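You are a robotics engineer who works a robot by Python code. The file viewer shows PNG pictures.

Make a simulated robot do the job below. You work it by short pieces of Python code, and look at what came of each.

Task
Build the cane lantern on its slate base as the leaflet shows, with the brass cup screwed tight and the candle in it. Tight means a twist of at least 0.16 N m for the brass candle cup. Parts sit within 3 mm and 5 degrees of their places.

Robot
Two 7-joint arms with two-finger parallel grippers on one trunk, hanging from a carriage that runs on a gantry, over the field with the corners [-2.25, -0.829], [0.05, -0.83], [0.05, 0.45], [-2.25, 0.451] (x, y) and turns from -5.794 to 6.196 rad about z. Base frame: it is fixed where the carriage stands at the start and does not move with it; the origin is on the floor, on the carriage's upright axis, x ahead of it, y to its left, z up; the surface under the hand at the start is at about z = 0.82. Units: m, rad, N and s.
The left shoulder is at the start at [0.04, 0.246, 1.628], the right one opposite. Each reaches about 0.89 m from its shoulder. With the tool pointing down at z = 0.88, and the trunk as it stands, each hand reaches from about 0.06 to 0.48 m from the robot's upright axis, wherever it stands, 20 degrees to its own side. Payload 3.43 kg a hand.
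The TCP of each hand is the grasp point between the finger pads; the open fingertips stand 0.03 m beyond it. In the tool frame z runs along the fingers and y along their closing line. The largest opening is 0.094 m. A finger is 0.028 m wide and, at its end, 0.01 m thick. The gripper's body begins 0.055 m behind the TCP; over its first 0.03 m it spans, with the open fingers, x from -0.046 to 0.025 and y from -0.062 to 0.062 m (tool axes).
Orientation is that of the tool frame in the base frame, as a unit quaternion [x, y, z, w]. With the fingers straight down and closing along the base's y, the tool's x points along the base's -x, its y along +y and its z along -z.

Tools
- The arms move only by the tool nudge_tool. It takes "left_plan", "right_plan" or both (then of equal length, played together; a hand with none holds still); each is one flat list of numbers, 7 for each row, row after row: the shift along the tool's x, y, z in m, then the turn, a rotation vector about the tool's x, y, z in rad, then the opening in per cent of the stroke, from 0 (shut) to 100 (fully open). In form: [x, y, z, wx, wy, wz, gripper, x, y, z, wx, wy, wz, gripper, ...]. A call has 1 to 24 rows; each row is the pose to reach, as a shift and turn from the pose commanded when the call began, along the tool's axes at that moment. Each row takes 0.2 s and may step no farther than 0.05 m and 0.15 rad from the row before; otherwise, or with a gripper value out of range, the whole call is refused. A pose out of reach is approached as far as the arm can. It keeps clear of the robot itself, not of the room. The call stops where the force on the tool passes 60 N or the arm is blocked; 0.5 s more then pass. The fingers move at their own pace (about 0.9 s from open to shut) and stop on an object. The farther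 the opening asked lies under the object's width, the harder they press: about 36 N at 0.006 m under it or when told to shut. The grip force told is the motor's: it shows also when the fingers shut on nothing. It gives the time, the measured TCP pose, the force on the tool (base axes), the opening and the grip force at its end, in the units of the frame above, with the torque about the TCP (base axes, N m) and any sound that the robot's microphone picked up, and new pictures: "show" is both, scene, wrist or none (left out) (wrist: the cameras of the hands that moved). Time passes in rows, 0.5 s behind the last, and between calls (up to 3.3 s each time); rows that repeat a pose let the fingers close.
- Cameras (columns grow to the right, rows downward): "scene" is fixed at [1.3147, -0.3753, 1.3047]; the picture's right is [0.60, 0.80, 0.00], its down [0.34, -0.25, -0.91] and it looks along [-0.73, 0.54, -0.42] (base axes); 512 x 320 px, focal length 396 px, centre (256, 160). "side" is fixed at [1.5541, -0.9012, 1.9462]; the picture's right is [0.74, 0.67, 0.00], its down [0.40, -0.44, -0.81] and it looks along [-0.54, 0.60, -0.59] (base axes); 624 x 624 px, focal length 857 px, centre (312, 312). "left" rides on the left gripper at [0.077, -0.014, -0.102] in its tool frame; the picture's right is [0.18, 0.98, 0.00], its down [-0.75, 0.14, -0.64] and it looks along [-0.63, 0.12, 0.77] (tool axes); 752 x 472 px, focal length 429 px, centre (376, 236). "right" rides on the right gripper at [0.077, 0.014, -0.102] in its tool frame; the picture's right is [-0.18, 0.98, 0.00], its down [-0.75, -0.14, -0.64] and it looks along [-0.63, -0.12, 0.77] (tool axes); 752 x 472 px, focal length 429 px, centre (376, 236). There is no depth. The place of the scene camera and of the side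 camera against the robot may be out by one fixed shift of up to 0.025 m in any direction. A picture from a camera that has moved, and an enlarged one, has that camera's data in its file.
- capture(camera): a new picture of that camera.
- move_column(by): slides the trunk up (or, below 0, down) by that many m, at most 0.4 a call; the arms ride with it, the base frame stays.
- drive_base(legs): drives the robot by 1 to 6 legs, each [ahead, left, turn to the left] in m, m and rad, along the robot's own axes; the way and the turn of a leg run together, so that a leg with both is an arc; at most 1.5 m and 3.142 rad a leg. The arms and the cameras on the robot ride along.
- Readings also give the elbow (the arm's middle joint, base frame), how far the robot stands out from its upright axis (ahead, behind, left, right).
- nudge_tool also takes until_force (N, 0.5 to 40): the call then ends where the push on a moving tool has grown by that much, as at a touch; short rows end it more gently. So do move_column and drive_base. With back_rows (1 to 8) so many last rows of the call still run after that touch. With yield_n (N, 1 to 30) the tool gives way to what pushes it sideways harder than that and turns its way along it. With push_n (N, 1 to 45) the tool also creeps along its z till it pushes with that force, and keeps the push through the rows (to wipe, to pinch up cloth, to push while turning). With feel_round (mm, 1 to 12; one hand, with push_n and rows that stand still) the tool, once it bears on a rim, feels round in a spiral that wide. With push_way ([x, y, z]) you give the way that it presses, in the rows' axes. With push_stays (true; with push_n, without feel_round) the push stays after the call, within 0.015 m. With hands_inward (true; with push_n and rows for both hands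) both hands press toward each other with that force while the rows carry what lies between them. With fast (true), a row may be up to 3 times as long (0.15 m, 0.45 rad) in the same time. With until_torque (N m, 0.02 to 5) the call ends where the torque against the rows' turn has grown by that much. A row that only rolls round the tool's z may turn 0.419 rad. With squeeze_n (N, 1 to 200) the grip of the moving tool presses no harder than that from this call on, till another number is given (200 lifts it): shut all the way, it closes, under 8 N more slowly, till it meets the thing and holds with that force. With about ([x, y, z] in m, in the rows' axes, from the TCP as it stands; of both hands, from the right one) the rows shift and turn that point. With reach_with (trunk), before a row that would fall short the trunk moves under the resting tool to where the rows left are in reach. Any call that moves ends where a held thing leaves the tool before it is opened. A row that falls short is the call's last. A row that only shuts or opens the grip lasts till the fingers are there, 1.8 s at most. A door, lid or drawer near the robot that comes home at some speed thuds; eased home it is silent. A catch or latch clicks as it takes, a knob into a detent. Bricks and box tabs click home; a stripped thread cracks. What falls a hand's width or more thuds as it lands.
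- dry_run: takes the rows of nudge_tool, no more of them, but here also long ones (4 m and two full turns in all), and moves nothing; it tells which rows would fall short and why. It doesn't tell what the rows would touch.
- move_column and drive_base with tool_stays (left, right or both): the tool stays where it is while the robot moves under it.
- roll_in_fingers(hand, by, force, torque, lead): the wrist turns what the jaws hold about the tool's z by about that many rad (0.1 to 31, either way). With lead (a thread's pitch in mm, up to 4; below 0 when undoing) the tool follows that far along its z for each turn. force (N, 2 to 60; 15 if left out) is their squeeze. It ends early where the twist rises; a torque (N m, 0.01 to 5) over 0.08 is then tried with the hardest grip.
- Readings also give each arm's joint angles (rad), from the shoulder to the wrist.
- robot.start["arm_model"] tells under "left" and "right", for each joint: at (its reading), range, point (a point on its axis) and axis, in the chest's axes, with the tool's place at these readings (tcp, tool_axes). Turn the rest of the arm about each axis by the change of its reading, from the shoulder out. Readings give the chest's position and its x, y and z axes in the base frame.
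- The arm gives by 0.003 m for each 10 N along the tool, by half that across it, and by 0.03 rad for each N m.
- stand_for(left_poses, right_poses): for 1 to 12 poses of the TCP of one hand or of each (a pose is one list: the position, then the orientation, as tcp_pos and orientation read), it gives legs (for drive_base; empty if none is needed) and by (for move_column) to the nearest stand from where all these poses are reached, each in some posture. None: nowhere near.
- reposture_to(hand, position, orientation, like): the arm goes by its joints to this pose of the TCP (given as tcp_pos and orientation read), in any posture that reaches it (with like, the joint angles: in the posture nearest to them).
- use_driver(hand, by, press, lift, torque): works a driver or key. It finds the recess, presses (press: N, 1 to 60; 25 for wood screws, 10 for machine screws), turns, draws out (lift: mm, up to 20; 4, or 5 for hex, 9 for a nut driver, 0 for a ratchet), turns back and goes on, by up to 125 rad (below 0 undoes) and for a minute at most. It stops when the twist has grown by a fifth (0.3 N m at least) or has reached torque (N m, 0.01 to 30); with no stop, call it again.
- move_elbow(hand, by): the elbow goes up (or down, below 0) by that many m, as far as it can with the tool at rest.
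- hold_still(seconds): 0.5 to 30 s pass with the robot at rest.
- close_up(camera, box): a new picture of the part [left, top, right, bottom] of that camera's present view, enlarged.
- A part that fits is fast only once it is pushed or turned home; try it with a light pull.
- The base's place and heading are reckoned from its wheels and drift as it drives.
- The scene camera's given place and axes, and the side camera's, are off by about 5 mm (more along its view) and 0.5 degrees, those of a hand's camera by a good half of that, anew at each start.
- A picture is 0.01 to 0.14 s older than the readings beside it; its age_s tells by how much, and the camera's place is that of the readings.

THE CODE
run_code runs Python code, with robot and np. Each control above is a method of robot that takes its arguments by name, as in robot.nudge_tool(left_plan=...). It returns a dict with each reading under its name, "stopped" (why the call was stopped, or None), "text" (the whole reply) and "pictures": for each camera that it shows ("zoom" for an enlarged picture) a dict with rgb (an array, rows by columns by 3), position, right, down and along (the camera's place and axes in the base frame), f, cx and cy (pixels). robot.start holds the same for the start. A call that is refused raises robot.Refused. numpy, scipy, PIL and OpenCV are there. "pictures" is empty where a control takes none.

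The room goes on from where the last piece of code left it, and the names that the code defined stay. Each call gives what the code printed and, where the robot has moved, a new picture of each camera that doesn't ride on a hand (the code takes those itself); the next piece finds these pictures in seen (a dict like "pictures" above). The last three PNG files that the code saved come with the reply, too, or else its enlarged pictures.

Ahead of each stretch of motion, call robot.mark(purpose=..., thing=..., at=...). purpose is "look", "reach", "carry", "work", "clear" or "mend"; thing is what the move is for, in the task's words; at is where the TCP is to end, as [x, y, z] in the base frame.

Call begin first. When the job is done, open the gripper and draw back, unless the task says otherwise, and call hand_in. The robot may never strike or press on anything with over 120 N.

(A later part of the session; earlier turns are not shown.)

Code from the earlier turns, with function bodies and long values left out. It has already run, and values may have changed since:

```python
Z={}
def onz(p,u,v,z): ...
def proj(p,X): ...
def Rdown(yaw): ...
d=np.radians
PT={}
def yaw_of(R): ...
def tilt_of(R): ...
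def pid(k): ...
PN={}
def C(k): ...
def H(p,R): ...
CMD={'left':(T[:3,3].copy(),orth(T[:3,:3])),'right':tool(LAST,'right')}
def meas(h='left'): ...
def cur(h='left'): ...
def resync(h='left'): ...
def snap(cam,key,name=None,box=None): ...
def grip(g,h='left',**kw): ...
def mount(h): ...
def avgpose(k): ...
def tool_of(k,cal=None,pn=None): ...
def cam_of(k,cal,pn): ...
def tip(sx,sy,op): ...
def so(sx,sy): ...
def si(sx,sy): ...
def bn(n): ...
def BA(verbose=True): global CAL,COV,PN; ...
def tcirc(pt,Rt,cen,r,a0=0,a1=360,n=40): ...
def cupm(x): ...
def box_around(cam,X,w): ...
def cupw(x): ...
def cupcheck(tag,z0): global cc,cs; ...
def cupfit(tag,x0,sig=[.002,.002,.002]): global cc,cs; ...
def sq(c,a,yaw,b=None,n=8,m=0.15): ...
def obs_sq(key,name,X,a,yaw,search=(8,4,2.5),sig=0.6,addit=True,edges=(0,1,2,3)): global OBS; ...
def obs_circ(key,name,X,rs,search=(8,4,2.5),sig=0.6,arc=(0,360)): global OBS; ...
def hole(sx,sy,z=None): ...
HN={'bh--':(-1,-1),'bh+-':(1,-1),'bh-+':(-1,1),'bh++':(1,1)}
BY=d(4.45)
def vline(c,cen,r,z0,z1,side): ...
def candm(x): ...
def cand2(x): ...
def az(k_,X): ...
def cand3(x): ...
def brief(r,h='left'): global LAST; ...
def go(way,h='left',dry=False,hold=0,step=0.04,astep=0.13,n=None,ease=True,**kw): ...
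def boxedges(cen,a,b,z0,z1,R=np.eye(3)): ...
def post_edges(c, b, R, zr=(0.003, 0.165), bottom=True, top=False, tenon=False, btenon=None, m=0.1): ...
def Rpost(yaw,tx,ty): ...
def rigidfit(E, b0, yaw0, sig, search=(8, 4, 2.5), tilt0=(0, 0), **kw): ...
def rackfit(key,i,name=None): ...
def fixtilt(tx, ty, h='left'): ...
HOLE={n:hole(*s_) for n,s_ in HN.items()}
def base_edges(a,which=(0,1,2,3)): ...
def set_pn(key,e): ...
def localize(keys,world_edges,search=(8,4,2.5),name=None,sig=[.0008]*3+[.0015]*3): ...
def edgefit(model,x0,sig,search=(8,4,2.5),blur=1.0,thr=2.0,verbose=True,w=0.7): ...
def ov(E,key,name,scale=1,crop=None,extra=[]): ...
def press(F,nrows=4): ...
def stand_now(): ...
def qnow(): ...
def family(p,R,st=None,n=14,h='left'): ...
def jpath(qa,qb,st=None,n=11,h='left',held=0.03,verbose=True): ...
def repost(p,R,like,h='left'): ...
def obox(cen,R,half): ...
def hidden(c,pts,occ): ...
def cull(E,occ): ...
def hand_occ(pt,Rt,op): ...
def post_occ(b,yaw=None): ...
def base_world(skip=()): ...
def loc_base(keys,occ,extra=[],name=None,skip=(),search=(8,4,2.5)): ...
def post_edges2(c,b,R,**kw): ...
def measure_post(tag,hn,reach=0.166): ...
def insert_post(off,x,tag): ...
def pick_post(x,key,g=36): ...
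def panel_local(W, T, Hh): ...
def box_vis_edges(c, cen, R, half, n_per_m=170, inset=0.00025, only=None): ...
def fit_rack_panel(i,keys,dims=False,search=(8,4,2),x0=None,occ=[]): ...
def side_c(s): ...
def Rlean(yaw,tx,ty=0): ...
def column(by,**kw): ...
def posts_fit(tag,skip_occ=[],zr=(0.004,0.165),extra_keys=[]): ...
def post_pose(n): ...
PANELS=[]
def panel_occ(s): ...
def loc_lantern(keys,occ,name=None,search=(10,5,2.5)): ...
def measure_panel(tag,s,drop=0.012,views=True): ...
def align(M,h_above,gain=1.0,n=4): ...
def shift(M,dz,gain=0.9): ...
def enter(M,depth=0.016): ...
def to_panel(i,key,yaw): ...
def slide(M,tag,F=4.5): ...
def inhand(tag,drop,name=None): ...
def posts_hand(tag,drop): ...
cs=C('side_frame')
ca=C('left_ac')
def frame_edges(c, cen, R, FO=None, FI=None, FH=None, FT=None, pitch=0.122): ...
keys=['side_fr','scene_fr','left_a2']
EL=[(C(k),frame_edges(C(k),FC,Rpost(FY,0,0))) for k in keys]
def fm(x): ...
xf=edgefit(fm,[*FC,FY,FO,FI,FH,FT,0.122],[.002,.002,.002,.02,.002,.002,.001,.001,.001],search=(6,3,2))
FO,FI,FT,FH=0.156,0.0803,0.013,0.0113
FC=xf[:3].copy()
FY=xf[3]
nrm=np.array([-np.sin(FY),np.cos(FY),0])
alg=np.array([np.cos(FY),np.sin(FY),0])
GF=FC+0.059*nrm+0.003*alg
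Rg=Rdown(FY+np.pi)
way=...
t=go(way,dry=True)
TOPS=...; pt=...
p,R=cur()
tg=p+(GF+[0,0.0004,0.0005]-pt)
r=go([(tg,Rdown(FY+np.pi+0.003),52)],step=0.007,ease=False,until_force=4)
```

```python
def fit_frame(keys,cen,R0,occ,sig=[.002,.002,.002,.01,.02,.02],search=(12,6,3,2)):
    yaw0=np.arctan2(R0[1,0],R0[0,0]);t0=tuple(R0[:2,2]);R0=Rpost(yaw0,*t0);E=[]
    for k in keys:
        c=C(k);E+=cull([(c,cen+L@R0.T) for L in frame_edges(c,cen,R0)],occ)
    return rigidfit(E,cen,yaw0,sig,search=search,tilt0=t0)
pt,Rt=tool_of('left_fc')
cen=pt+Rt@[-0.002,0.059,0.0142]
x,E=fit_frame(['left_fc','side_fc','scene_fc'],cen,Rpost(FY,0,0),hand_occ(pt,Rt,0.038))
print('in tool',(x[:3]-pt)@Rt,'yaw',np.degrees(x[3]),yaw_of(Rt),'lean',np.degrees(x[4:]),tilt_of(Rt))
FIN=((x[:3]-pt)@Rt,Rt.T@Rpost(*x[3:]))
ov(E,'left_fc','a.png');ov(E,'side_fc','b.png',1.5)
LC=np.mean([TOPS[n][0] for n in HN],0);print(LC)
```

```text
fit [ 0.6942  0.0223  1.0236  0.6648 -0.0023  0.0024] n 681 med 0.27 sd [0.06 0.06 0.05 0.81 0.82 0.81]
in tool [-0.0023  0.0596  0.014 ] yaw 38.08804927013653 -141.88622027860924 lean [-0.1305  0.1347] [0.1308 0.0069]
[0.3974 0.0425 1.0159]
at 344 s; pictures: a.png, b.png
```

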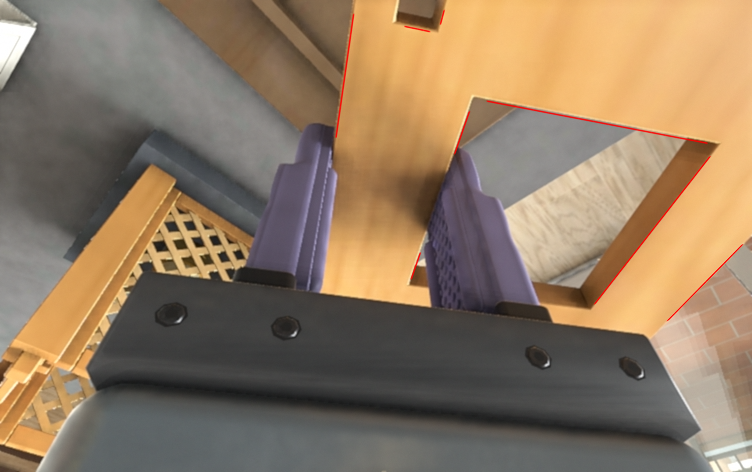

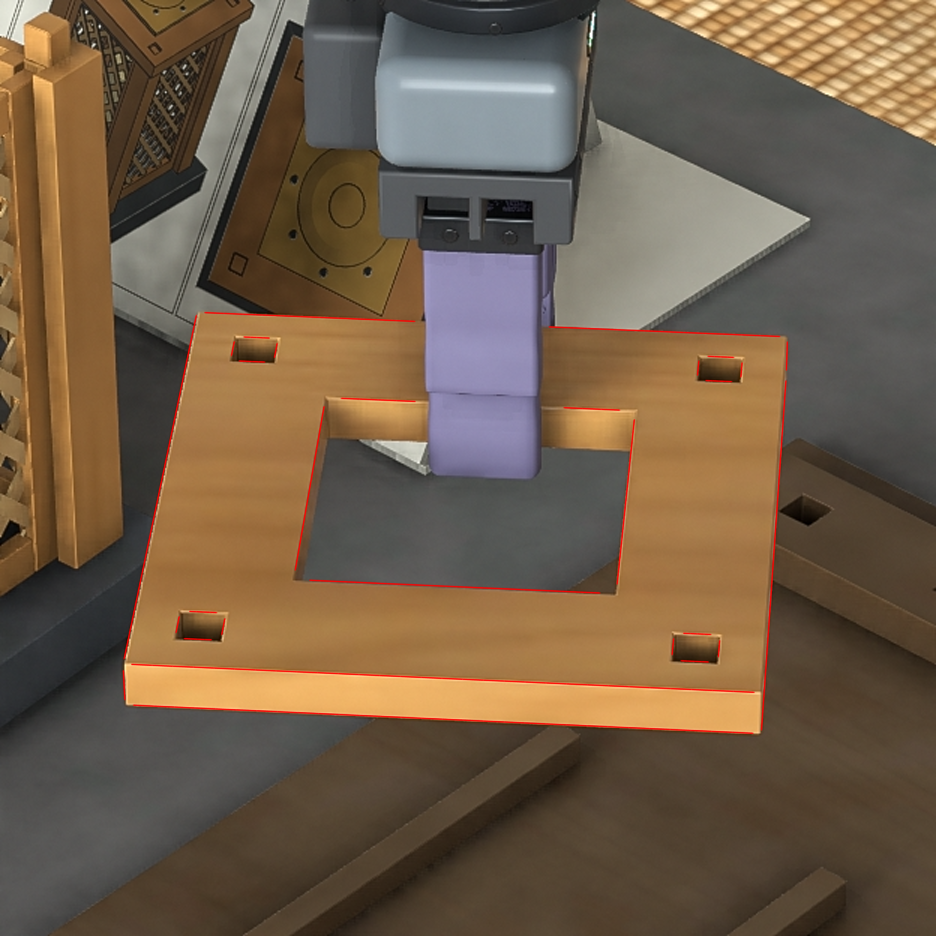

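```python
FYT=BY-np.pi/2
def tool_for_frame(zb):
    Rf=Rpost(FYT,0,0);R=Rf@FIN[1].T;return np.array([LC[0],LC[1],zb+FT])-R@FIN[0],R
CMD['left']=(pt*0.7+cur()[0]*0.3,cur()[1])
pg,Rg=tool_for_frame(LC[2]+0.022)
print(pg,yaw_of(Rg),tilt_of(Rg))
way=[([0.62,0.062,1.08],Rdown(d(185)),0),([0.50,0.05,1.09],Rdown(d(115)),0),(pg+[0,0,0.018],Rg,0),(pg,Rg,0)]
t=go(way,dry=True)
def measure_frame(tag,views=True):
    k='left_'+tag;snap('left',k);snap('left',k+'2',None,[130,0,440,290]);snap('left',k+'3',None,[400,60,752,320])
    snap('side','side_'+tag,None,box_around('side',LC+[0,0,0.015],120));snap('scene','scene_'+tag,None,box_around('scene',LC+[0,0,0.02],100))
    pt,Rt=tool_of(k);cen=pt+Rt@FIN[0];R0=Rt@FIN[1]
    fo=[obox(cen+R0@[sx*0.059,sy*0.059,-FT/2],R0,[0.02 if sx else 0.079,0.02 if sy else 0.079,0.0072]) for sx,sy in((1,0),(-1,0),(0,1),(0,-1))]
    ho=hand_occ(pt,Rt,0.038)
    LE=loc_lantern([k,k+'2',k+'3'],ho+fo)
    pt,Rt=tool_of(k);cen=pt+Rt@FIN[0];R0=Rt@FIN[1];print('tool',pt,tilt_of(Rt).round(2),yaw_of(Rt).round(2),'cmd',cur()[0],'frame by hand',((cen-LC)*1000).round(2))
    x0,_=fit_frame(['side_'+tag,'scene_'+tag],cen,R0,hand_occ(pt,Rt,0.038),search=(8,4,2))
    x,E=fit_frame([k,'side_'+tag,'scene_'+tag],cen,R0,hand_occ(pt,Rt,0.038),search=(8,4,2))
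    off=x[:3]-LC-[0,0,FT];print('fixed only',((x0[:3]-LC-[0,0,FT])*1000).round(2),np.degrees(x0[3]-FYT).round(2))
    print('frame bottom - shoulders',off*1000,'yaw err',np.degrees(x[3]-FYT).round(2),'lean',np.degrees(x[4:]).round(2))
    if views: ov(E,k,'a.png',1.3,None,LE);ov(E,'side_'+tag,'b.png',1.5);ov(E,'scene_'+tag,'c.png',2)
    xb=x.copy();xb[2]-=FT
    return dict(x=xb,G=LC.copy(),gy=FYT,off=off,pt=pt,Rt=Rt)
if 'every row' in t:
    r=go(way,step=0.035)
    if 'short' not in r['text']: M=measure_frame('fd')
```

```text
[0.4569 0.0448 1.0649] 94.47541337744552 [ 0.1177 -0.0787]
20 rows; every row is in reach
t=348.7 stop= p=[0.4572 0.0444 1.067 ] yaw=94.37 tilt=[ 0.09 -0.24] F=[-0.7, 0.1, -1.4] M=[0.01, -0.07, -0.01] open=0.0378 gf=35.2
   q=[1.155, 1.126, -2.103, 1.836, -0.705, -0.386, -1.033] elbow=[0.6084, 0.1721, 1.5399] chest=[0.0503, 0.2958, 1.623]
fit [ 0.0028 -0.0024  0.0017 -0.0011 -0.0016  0.0008] n 97 med 0.29 sd [0.33 0.33 0.33 1.42 1.35 1.41]
tool [0.4593 0.0423 1.0683] [ 0.31 -0.27] 94.38 cmd [0.4569 0.0448 1.0649] frame by hand [ 2.38 -2.52 38.22]
fit [ 0.3982  0.0416  1.0528 -1.4936 -0.002   0.003 ] n 511 med 0.28 sd [0.17 0.14 0.1  1.28 0.74 0.87]
fit [ 0.3984  0.0414  1.0529 -1.4937 -0.0022  0.003 ] n 545 med 0.35 sd [0.16 0.12 0.09 1.25 0.7  0.86]
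fixed only [ 0.77 -0.9  23.93] -0.03
frame bottom - shoulders [ 1.0275 -1.0605 24.053 ] yaw err -0.03 lean [-0.12  0.17]
at 349 s; pictures: scene, side, a.png, b.png, c.png
```

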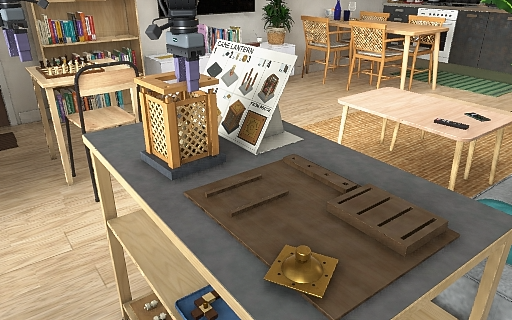

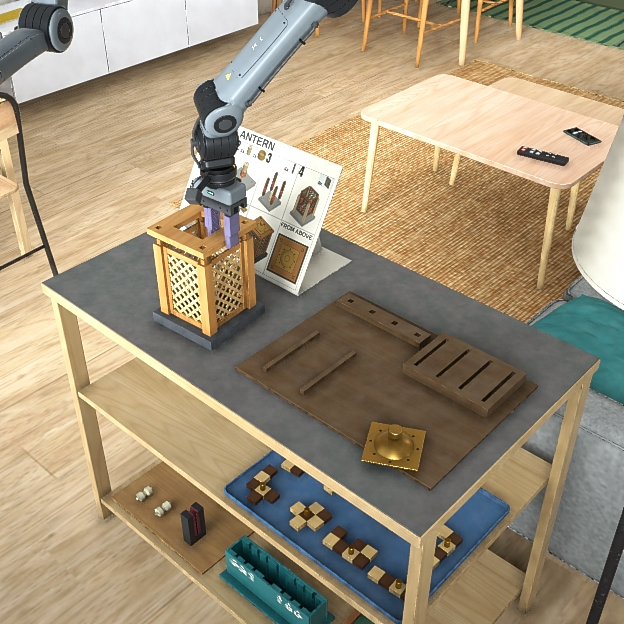

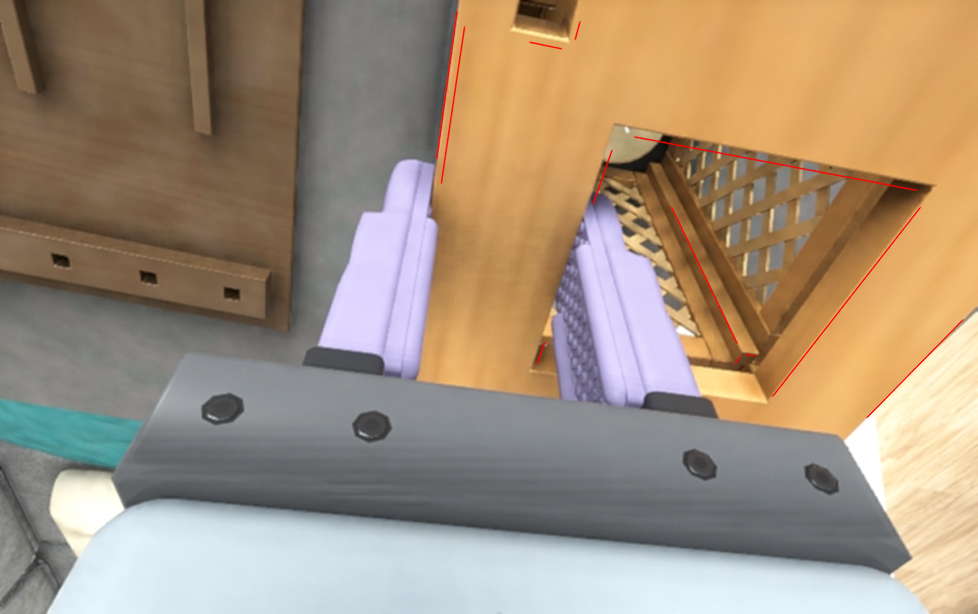

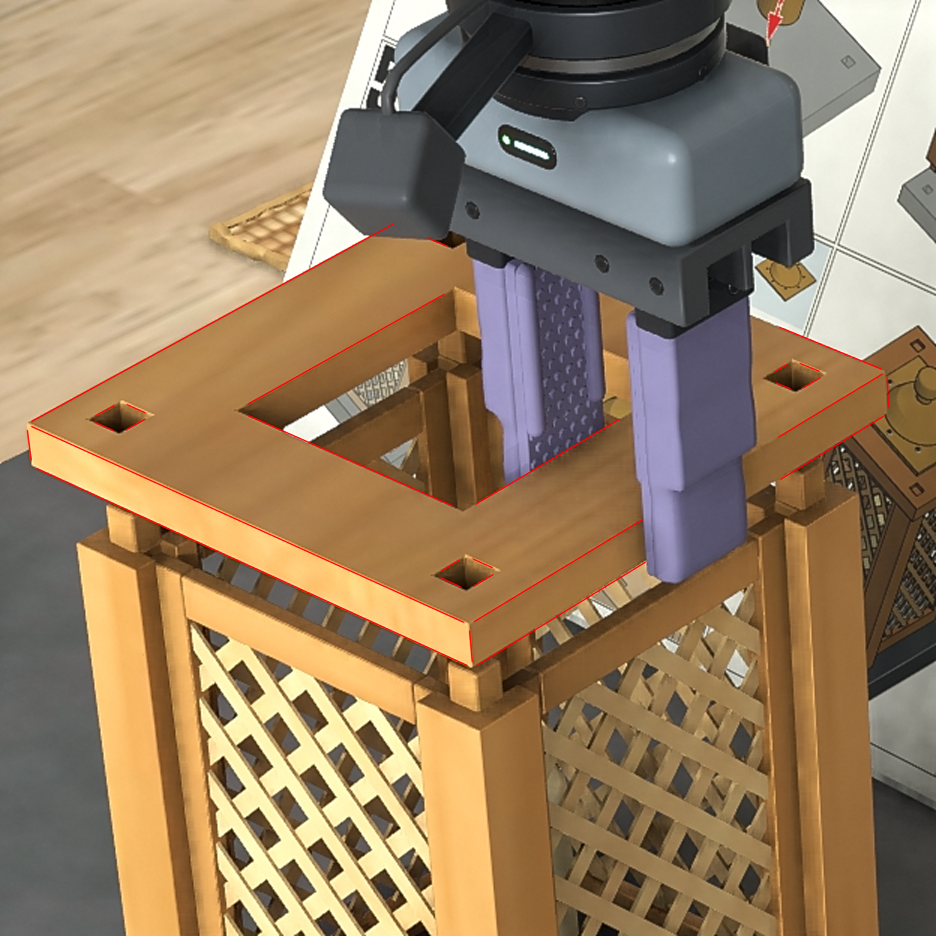

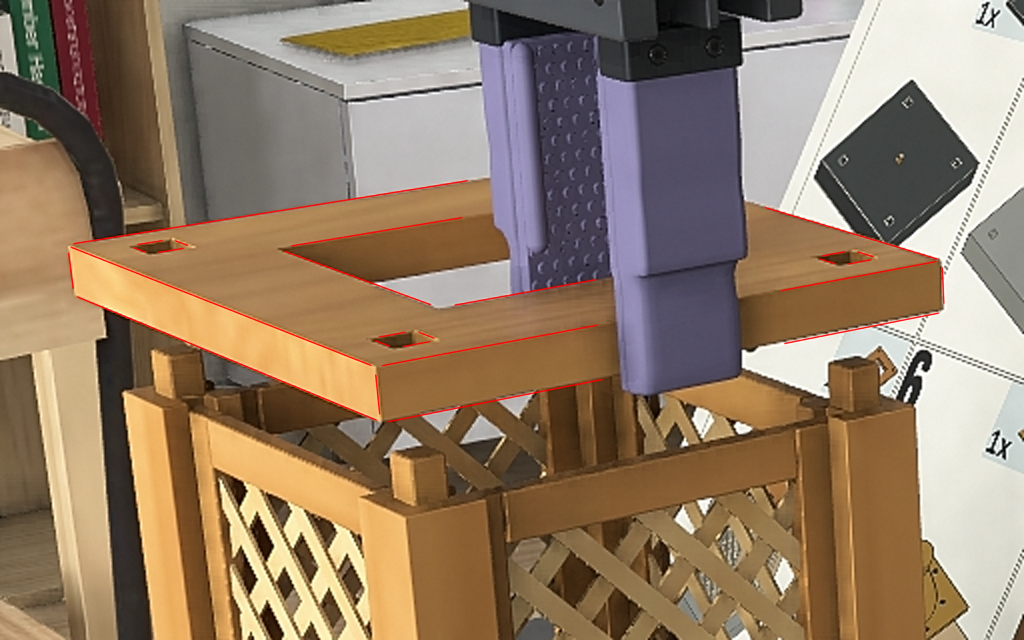

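```python
def measure_frame(tag,views=True,zfix=None):
    k='left_'+tag;snap('left',k);PN.pop(pid(k),None)
    snap('side','side_'+tag,None,box_around('side',LC+[0,0,0.008],115));snap('scene','scene_'+tag,None,box_around('scene',LC+[0,0,0.012],95))
    pt,Rt=tool_of(k);cen=pt+Rt@FIN[0];R0=Rt@FIN[1];print('tool',pt,tilt_of(Rt).round(2),yaw_of(Rt).round(2),'frame by readings',((cen-LC-[0,0,FT])*1000).round(2))
    occ=hand_occ(pt,Rt,0.038)+[obox(pt+Rt@[0.077,-0.014,-0.102],Rt,[0.025]*3)]
    x,E=fit_frame(['side_'+tag,'scene_'+tag],cen,R0,occ,search=(8,4,2))
    off=x[:3]-LC-[0,0,FT]
    print('frame bottom - shoulders',off*1000,'yaw err',np.degrees(x[3]-FYT).round(2),'lean',np.degrees(x[4:]).round(2))
    if views: ov(E,'side_'+tag,'b.png',1.5);ov(E,'scene_'+tag,'c.png',2)
    xb=x.copy();xb[2]-=FT
    return dict(x=xb,G=LC.copy(),gy=FYT,off=off,pt=pt,Rt=Rt)
p,R=cur()
go([(p+[-0.0005,0.0008,-0.004],R,0),(p+[-0.0005,0.0008,-0.0105],R,0)],n=3,ease=False,until_force=3)
M=measure_frame('fe')
```

```text
t=349.6 stop= p=[0.4571 0.0445 1.0548] yaw=94.37 tilt=[ 0.25 -0.23] F=[0.0, 1.3, -1.2] M=[-0.01, -0.07, 0.0] open=0.0378 gf=35.6
   q=[1.131, 1.103, -2.105, 1.798, -0.677, -0.38, -1.044] elbow=[0.6049, 0.1705, 1.5325] chest=[0.0503, 0.2959, 1.623]
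tool [0.4572 0.0446 1.0549] [ 0.28 -0.25] 94.37 frame by readings [ 0.27 -0.15 11.78]
fit [ 0.3987  0.0413  1.0409 -1.4921 -0.002   0.0029] n 487 med 0.27 sd [0.18 0.14 0.1  1.33 0.79 0.92]
frame bottom - shoulders [ 1.275  -1.2079 12.0026] yaw err 0.06 lean [-0.11  0.17]
at 350 s; pictures: scene, side, b.png, c.png
```

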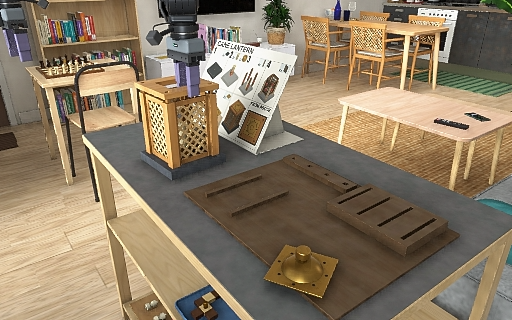

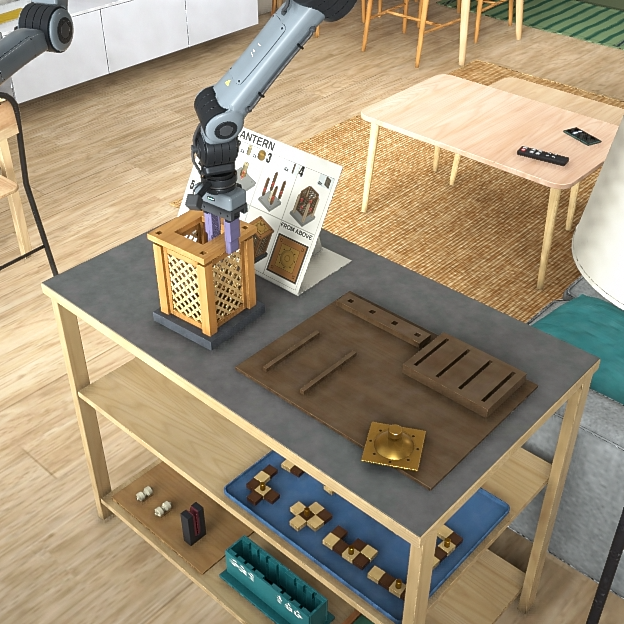

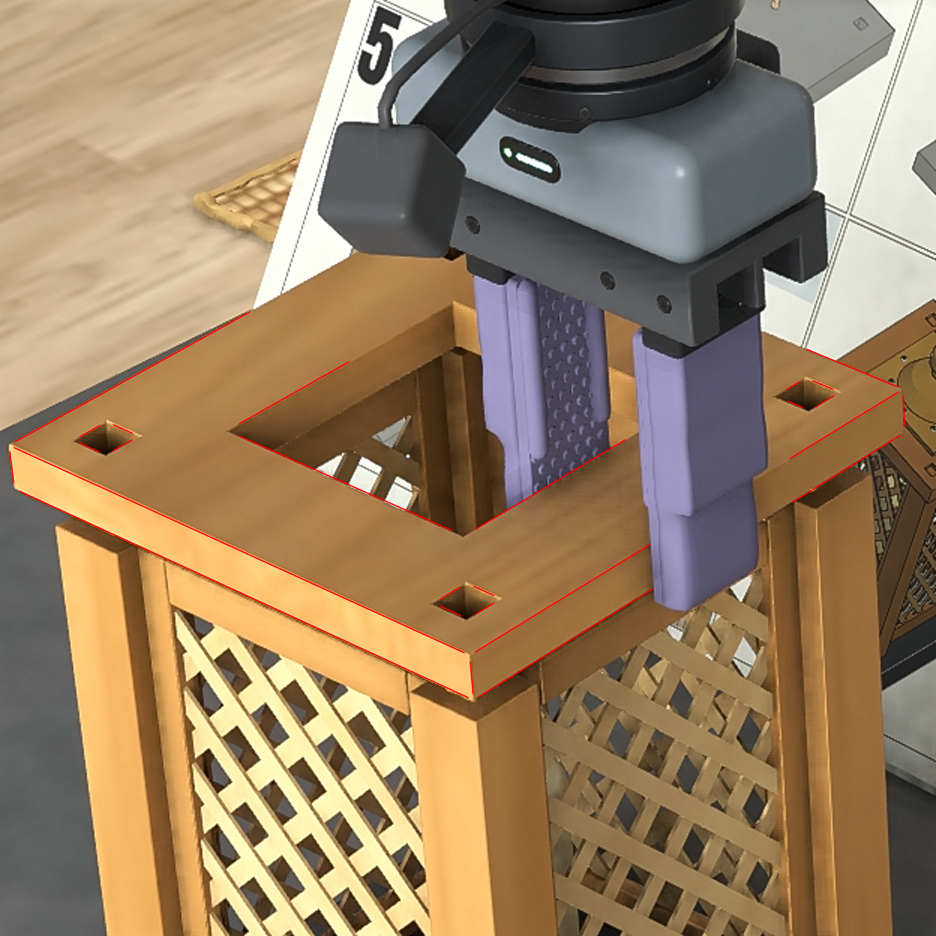

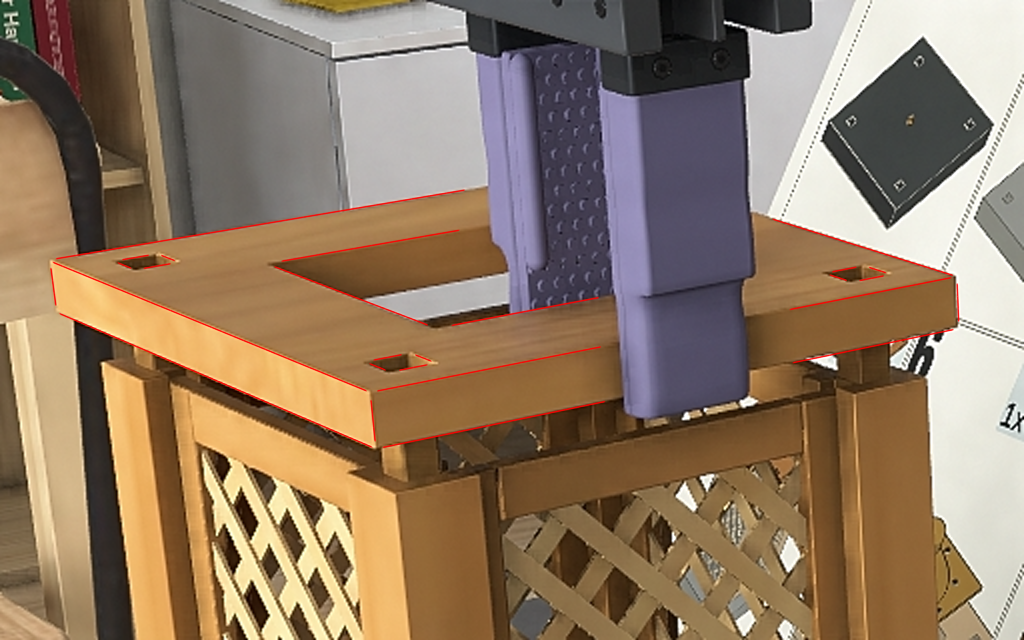

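```python
print(cur())
M=measure_frame('ff')
print(M)
```

```text
(array([0.4564, 0.0456, 1.0544]), array([[ 0.078 , -0.9969,  0.0021],
       [-0.9969, -0.078 , -0.0014],
       [ 0.0015, -0.0019, -1.    ]]))
tool [0.4572 0.0446 1.0549] [ 0.28 -0.25] 94.37 frame by readings [ 0.27 -0.15 11.78]
fit [ 0.3987  0.0413  1.0409 -1.4921 -0.0021  0.0029] n 486 med 0.27 sd [0.18 0.14 0.1  1.33 0.79 0.92]
frame bottom - shoulders [ 1.2804 -1.2094 12.0021] yaw err 0.06 lean [-0.12  0.17]
{'x': array([ 0.3987,  0.0413,  1.0279, -1.4921, -0.0021,  0.0029]), 'G': array([0.3974, 0.0425, 1.0159]), 'gy': np.float64(-1.4931291750811488), 'off': array([ 0.0013, -0.0012,  0.012 ]), 'pt': array([0.4572, 0.0446, 1.0549]), 'Rt': array([[ 0.0761, -0.9971,  0.0048],
       [-0.9971, -0.0762, -0.0043],
       [ 0.0046, -0.0045, -1.    ]])}
at 350 s; pictures: b.png, c.png
```

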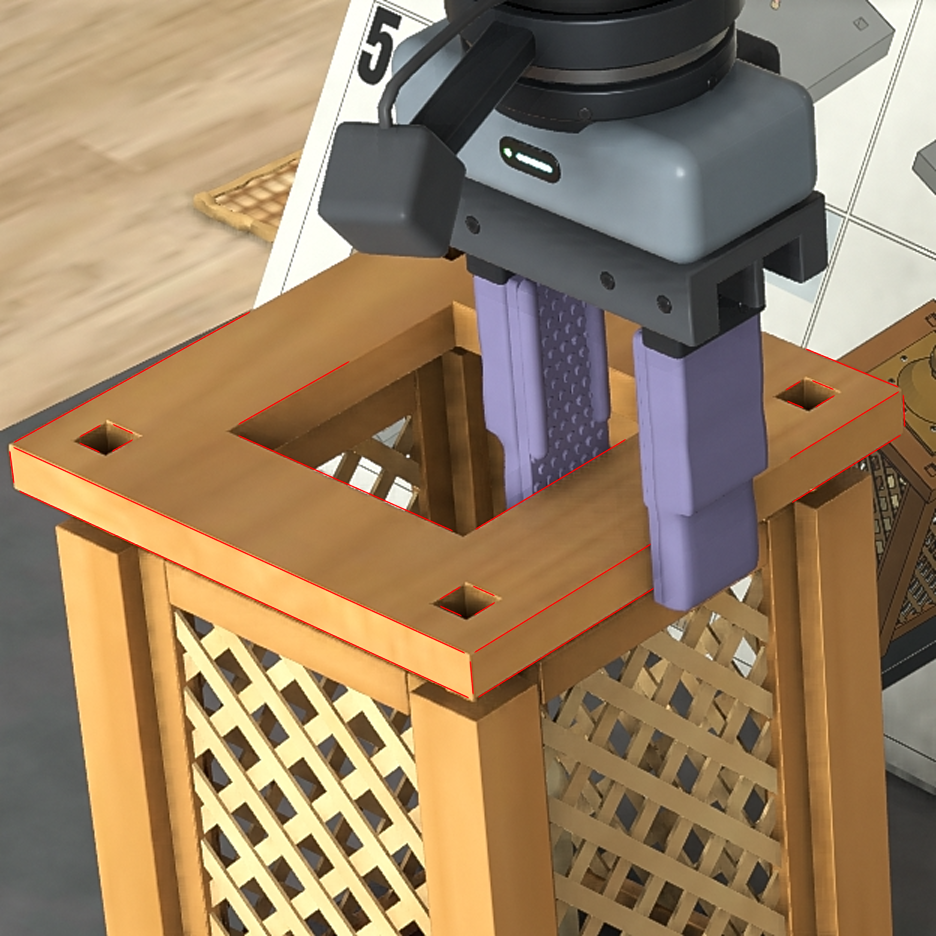

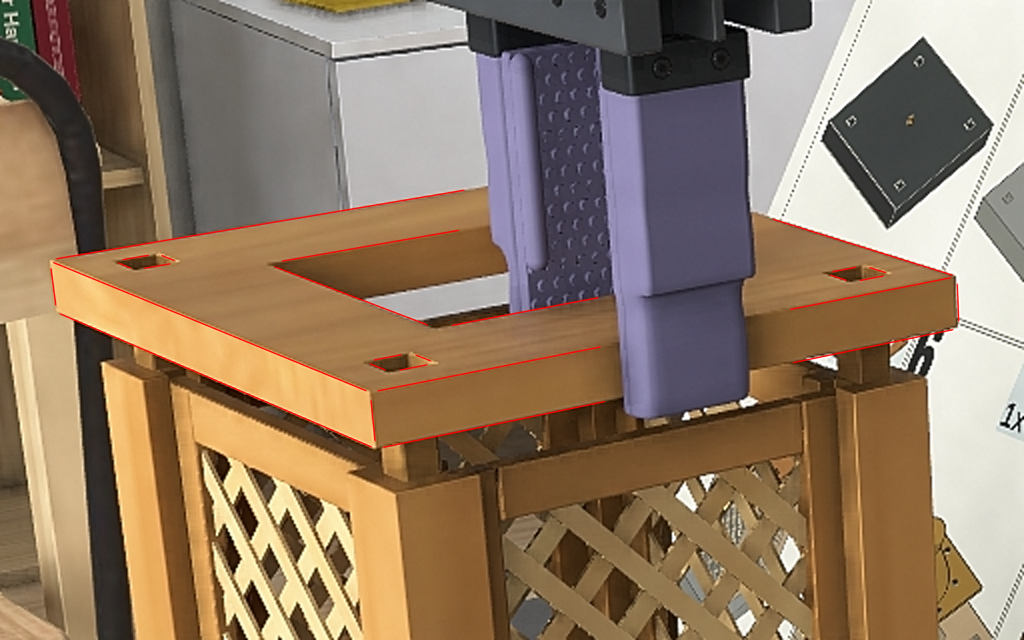

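```python
snap('left','left_ff2','a.png')
```

```text
at 350 s; pictures: a.png
```

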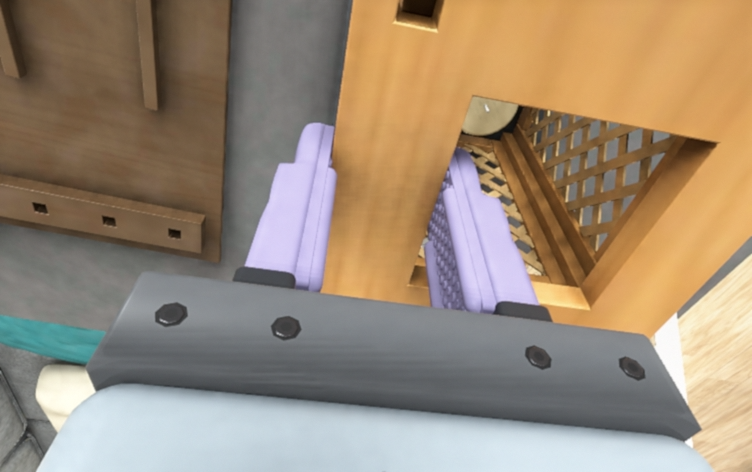

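```python
snap('left','left_ffz','a.png',box=[375,0,460,53])
k='left_ffz';c=C(k)
print(c['position'] if isinstance(c,dict) else c)
print(HOLE)
```

```text
[ 0.4806 -0.0351  1.1626]
{'bh--': array([ 0.3407, -0.0227,  0.8453]), 'bh+-': array([ 0.4623, -0.0133,  0.8453]), 'bh-+': array([0.3313, 0.0989, 0.8453]), 'bh++': array([0.4529, 0.1083, 0.8453])}
at 350 s; pictures: a.png
```

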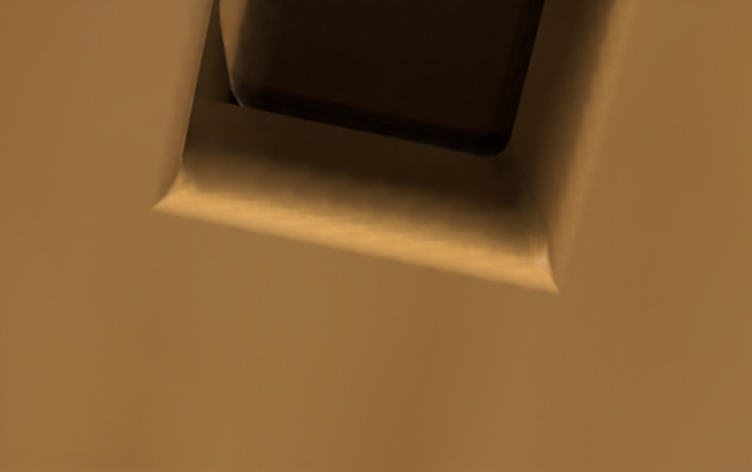

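```python
from PIL import Image, ImageDraw
im=Z['left_ffz']['rgb'].astype(float)/255
im=(np.clip(im*1.6,0,1)**0.55*255).astype(np.uint8)
I=Image.fromarray(im).resize((1128,708),Image.BICUBIC);I.save('a.png')
```

```text
at 350 s; pictures: a.png
```

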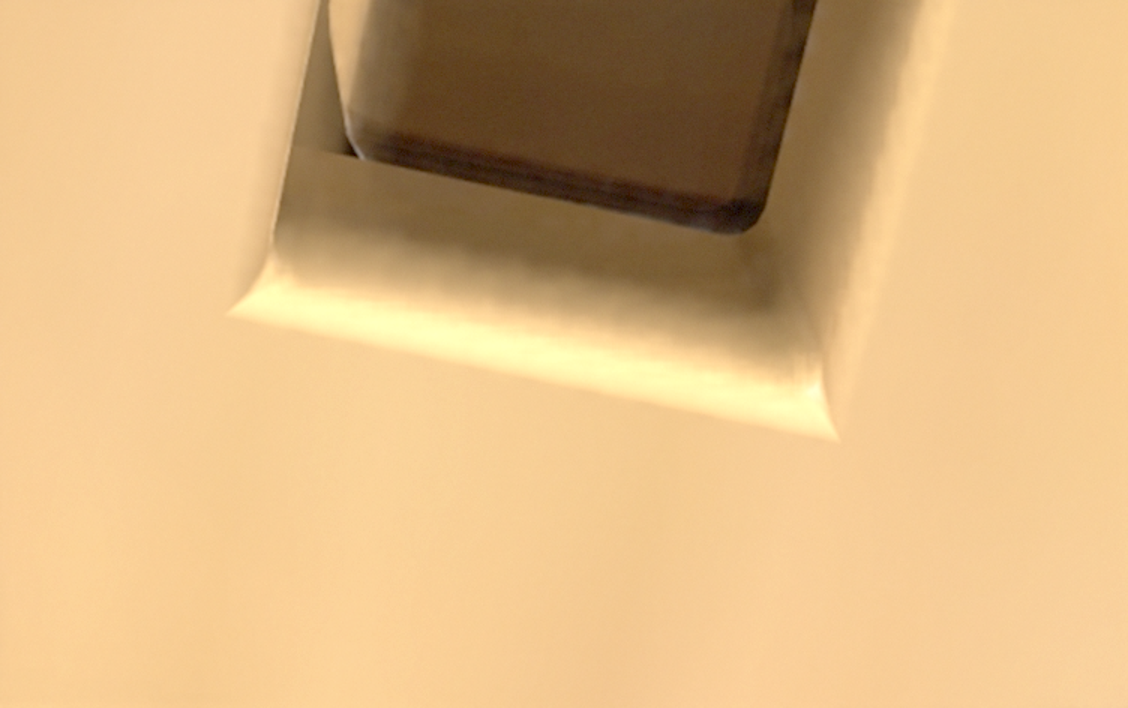

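```python
k='left_ffz';c=C(k);pt,Rt=tool_of(k);cen=pt+Rt@FIN[0];R0=Rt@FIN[1]
print(FH,FT,FO,FI)
D=ImageDraw.Draw(I)
hs=[cen+R0@[sx*.061,sy*.061,0] for sx in(-1,1) for sy in(-1,1)]
h=min(hs,key=lambda v:np.linalg.norm(v[:2]-HOLE['bh+-'][:2]))
def poly(cn,a,col):
    P=[tuple(proj(c,cn+R0@[sx*a/2,sy*a/2,0])*1.5) for sx,sy in((-1,-1),(1,-1),(1,1),(-1,1),(-1,-1))];D.line(P,fill=col,width=1)
poly(h,FH,'red');poly(h-R0@[0,0,FT],FH,'red');poly(h,0.0105,'magenta');poly(h-R0@[0,0,FT],0.0105,'magenta')
poly(h+[0,0,-FT-0.002],0.010,'green');poly(h+[-0.00128,0.0012,-FT-0.002],0.010,'blue')
I.save('a.png')
snap('scene','scene_z1','b.png',box_around('scene',np.array([*HOLE['bh+-'][:2],1.024]),24))
snap('scene','scene_z2','c.png',box_around('scene',np.array([*HOLE['bh++'][:2],1.024]),24))
```

```text
0.0113 0.013 0.156 0.0803
at 350 s; pictures: a.png, b.png, c.png
```

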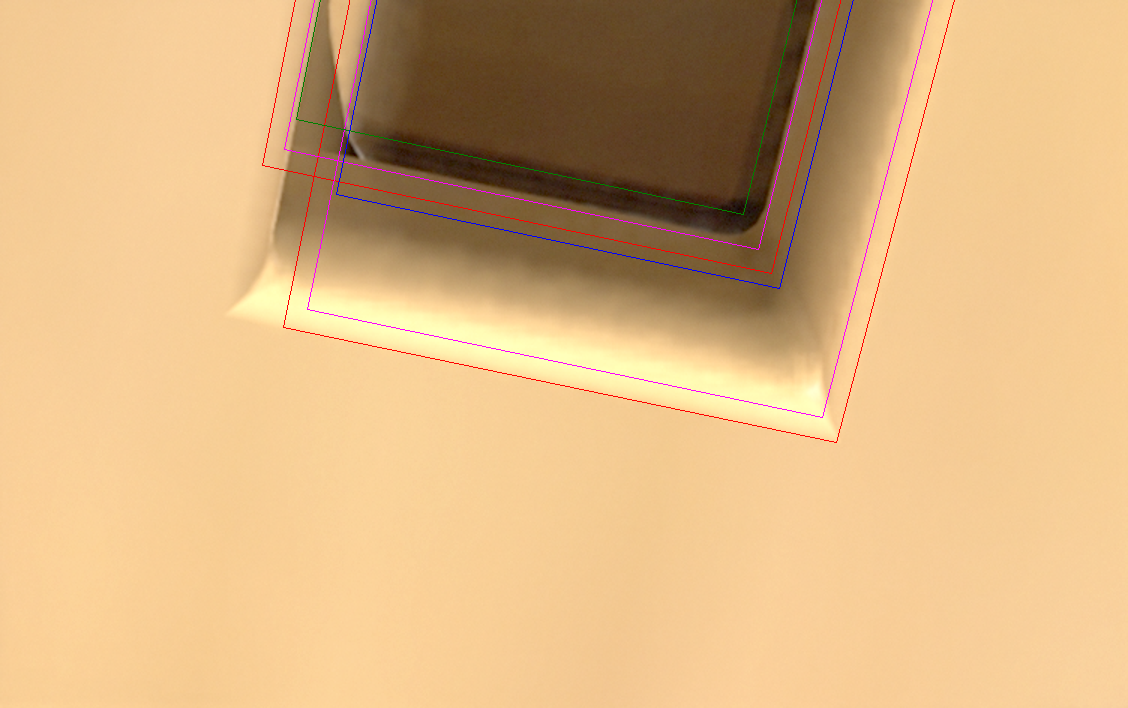

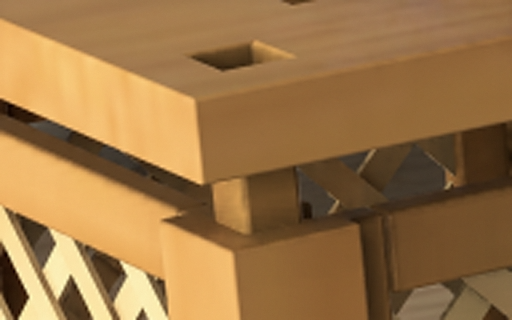

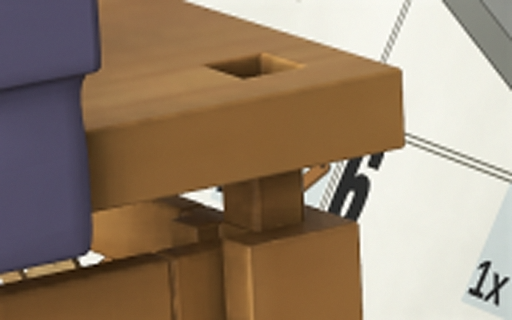

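```python
robot.mark(purpose='carry',thing='top frame',at=[0.4562,0.0456,1.043])
shift(M,0.0008,gain=0.75)
M=measure_frame('fg',views=False)
snap('left','left_fgz',None,box=[375,0,460,53])
im=Z['left_fgz']['rgb'].astype(float)/255
im=(np.clip(im*1.6,0,1)**0.55*255).astype(np.uint8)
Image.fromarray(im).save('a.png')
```

```text
t=350.7 stop= p=[0.4563 0.0466 1.0541] yaw=94.37 tilt=[ 0.09 -0.24] F=[0.0, -0.3, -1.9] M=[-0.02, -0.1, -0.02] open=0.0378 gf=35.5
   q=[1.127, 1.103, -2.105, 1.803, -0.675, -0.384, -1.042] elbow=[0.6049, 0.1705, 1.5325] chest=[0.0503, 0.2959, 1.623]
tool [0.4558 0.0462 1.0536] [ 0.16 -0.3 ] 94.42 frame by readings [-1.15  1.38 10.66]
fit [ 0.397   0.043   1.0402 -1.4924 -0.0016  0.0028] n 485 med 0.25 sd [0.17 0.14 0.1  1.31 0.78 0.91]
frame bottom - shoulders [-0.3499  0.5038 11.3407] yaw err 0.04 lean [-0.09  0.16]
at 351 s; pictures: scene, side, a.png
```

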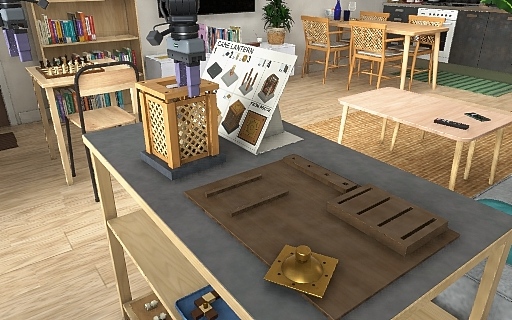

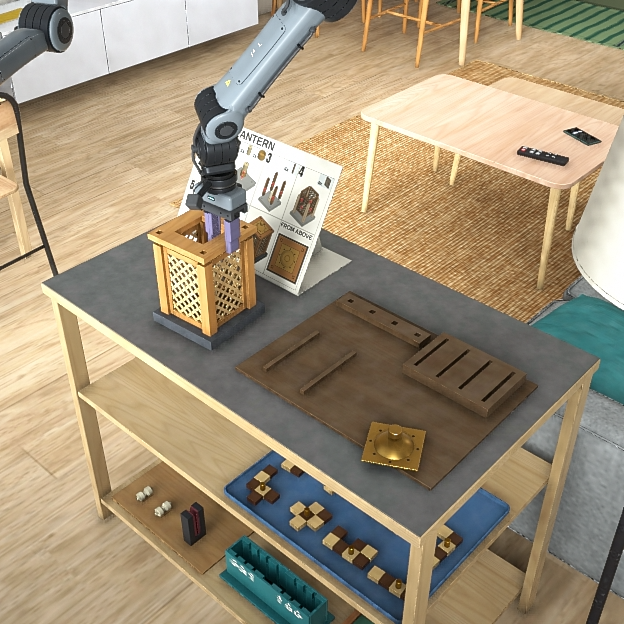

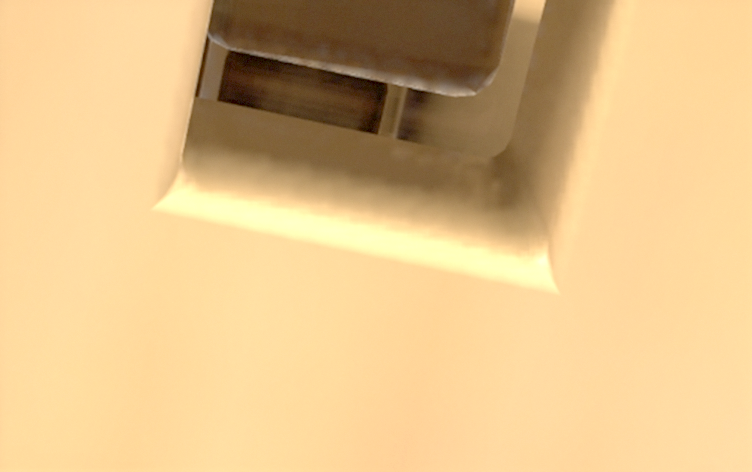

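```python
r=column(-0.0135,until_force=5)
print(r['text'][:600])
M=measure_frame('fh',views=True)
```

```text
t=352.5 stop=the force on the tool changed by as much as was asked; the commanded pose is now the measured one p=[0.4564 0.0461 1.0422] yaw=94.37 tilt=[ 0.01 -0.16] F=[0.4, 0.1, -1.0] M=[0.12, 0.17, 0.01] open=0.0378 gf=35.3
   q=[1.14, 1.094, -2.128, 1.796, -0.663, -0.375, -1.037] elbow=[0.6046, 0.1668, 1.5267] chest=[0.0503, 0.2963, 1.6137]
    ['stopped: the force on the tool changed by as much as was asked; the commanded pose is now the measured one']
time: 352.5
left_tcp_pos: [0.4564, 0.0461, 1.0422]
left_orientation: [0.734, -0.68, 0.001, 0.001]
left_force: [0.4, 0.1, -1.0]
left_moment: [0.12, 0.17, 0.01]
left_opening: 0.0378
left_gripper_force: 35.3
left_joint angles: [1.14, 1.094, -2.128, 1.796, -0.663, -0.375, -1.037]
left_elbow: [0.6046, 0.1668, 1.5267]
right_tcp_pos: [0.0114, -0.2475, 1.0924]
right_orientation: [0.662, 0.749, 0.0, 0.0]
right_force: [-0.6, -0.3, 0.2]
right_moment: [-0.02, 0.0, 0.0]
right_opening: 0.0943
right_gripper_force: 0.0
right_joint angles: [0.363, -0.103, -0.262, 1.208, 0.007, -1.585, 0.274]
right_elbow: [-0.1
tool [0.4557 0.0461 1.0428] [ 0.08 -0.11] 94.39 frame by readings [-1.2   1.28 -0.1 ]
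fit [ 0.3969  0.0427  1.0283 -1.4922  0.0009  0.0026] n 479 med 0.29 sd [0.18 0.14 0.1  1.32 0.81 0.93]
frame bottom - shoulders [-0.4614  0.2349 -0.5108] yaw err 0.05 lean [0.05 0.15]
at 353 s; pictures: scene, side, b.png, c.png
```

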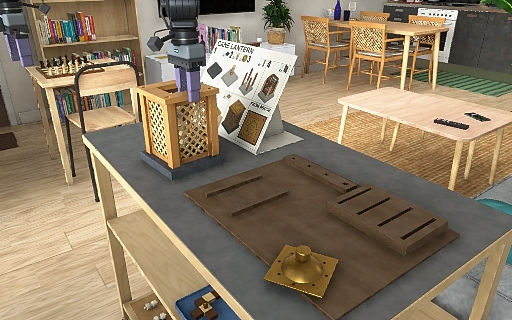

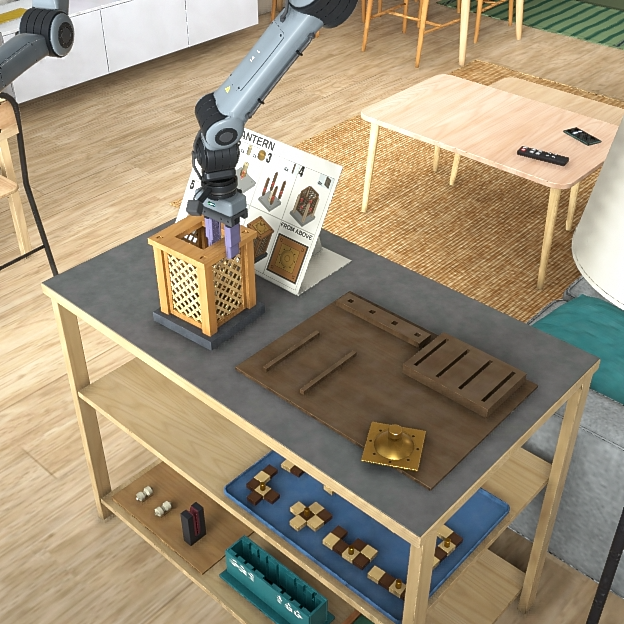

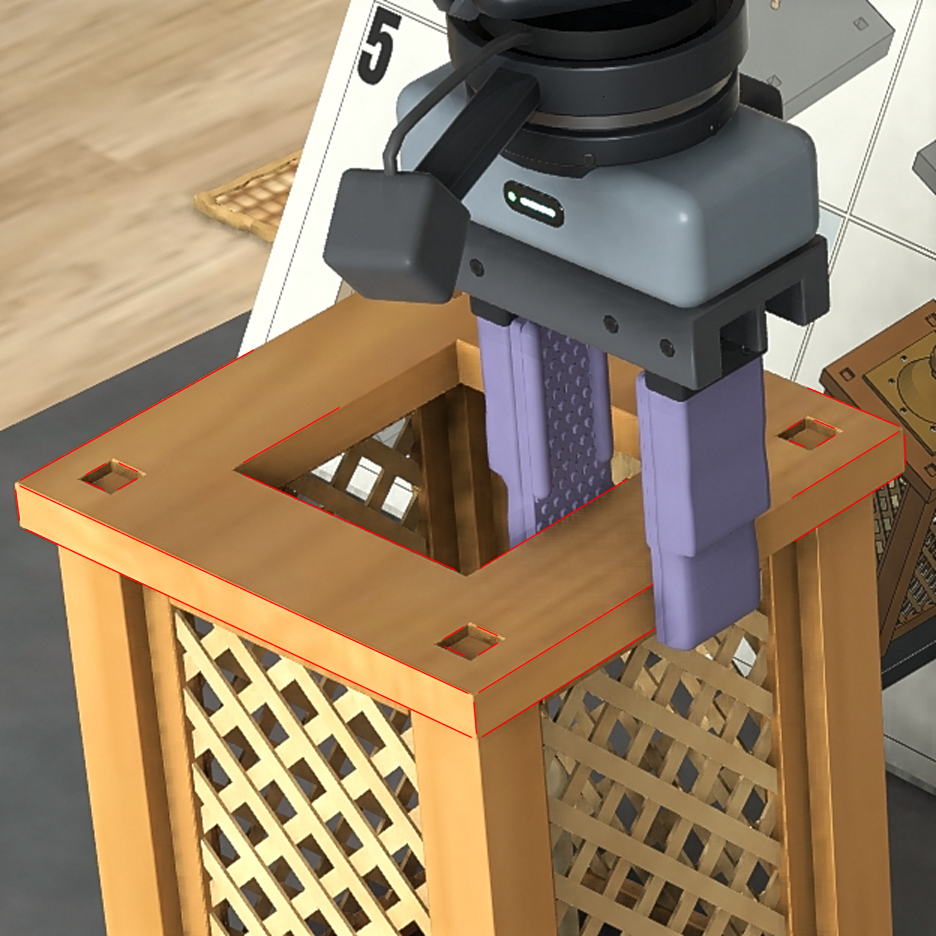

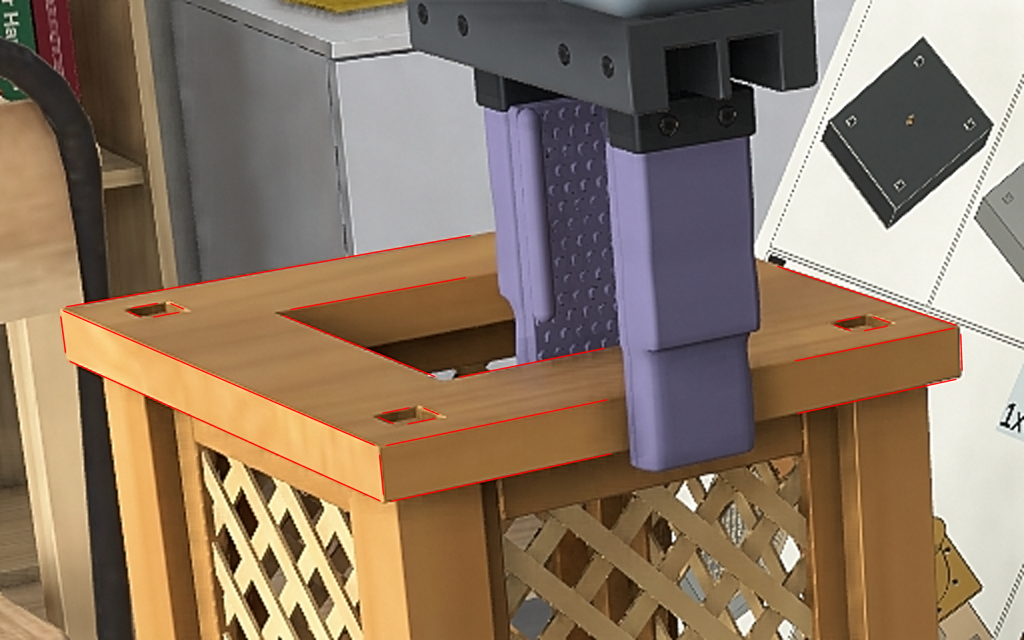

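```python
LID0=np.array([0.9376,-0.0084,0.852])
snap('side','side_lid2','b.png',box_around('side',LID0,85))
snap('scene','scene_lid2','c.png',box_around('scene',LID0,110))
```

```text
at 353 s; pictures: b.png, c.png
```

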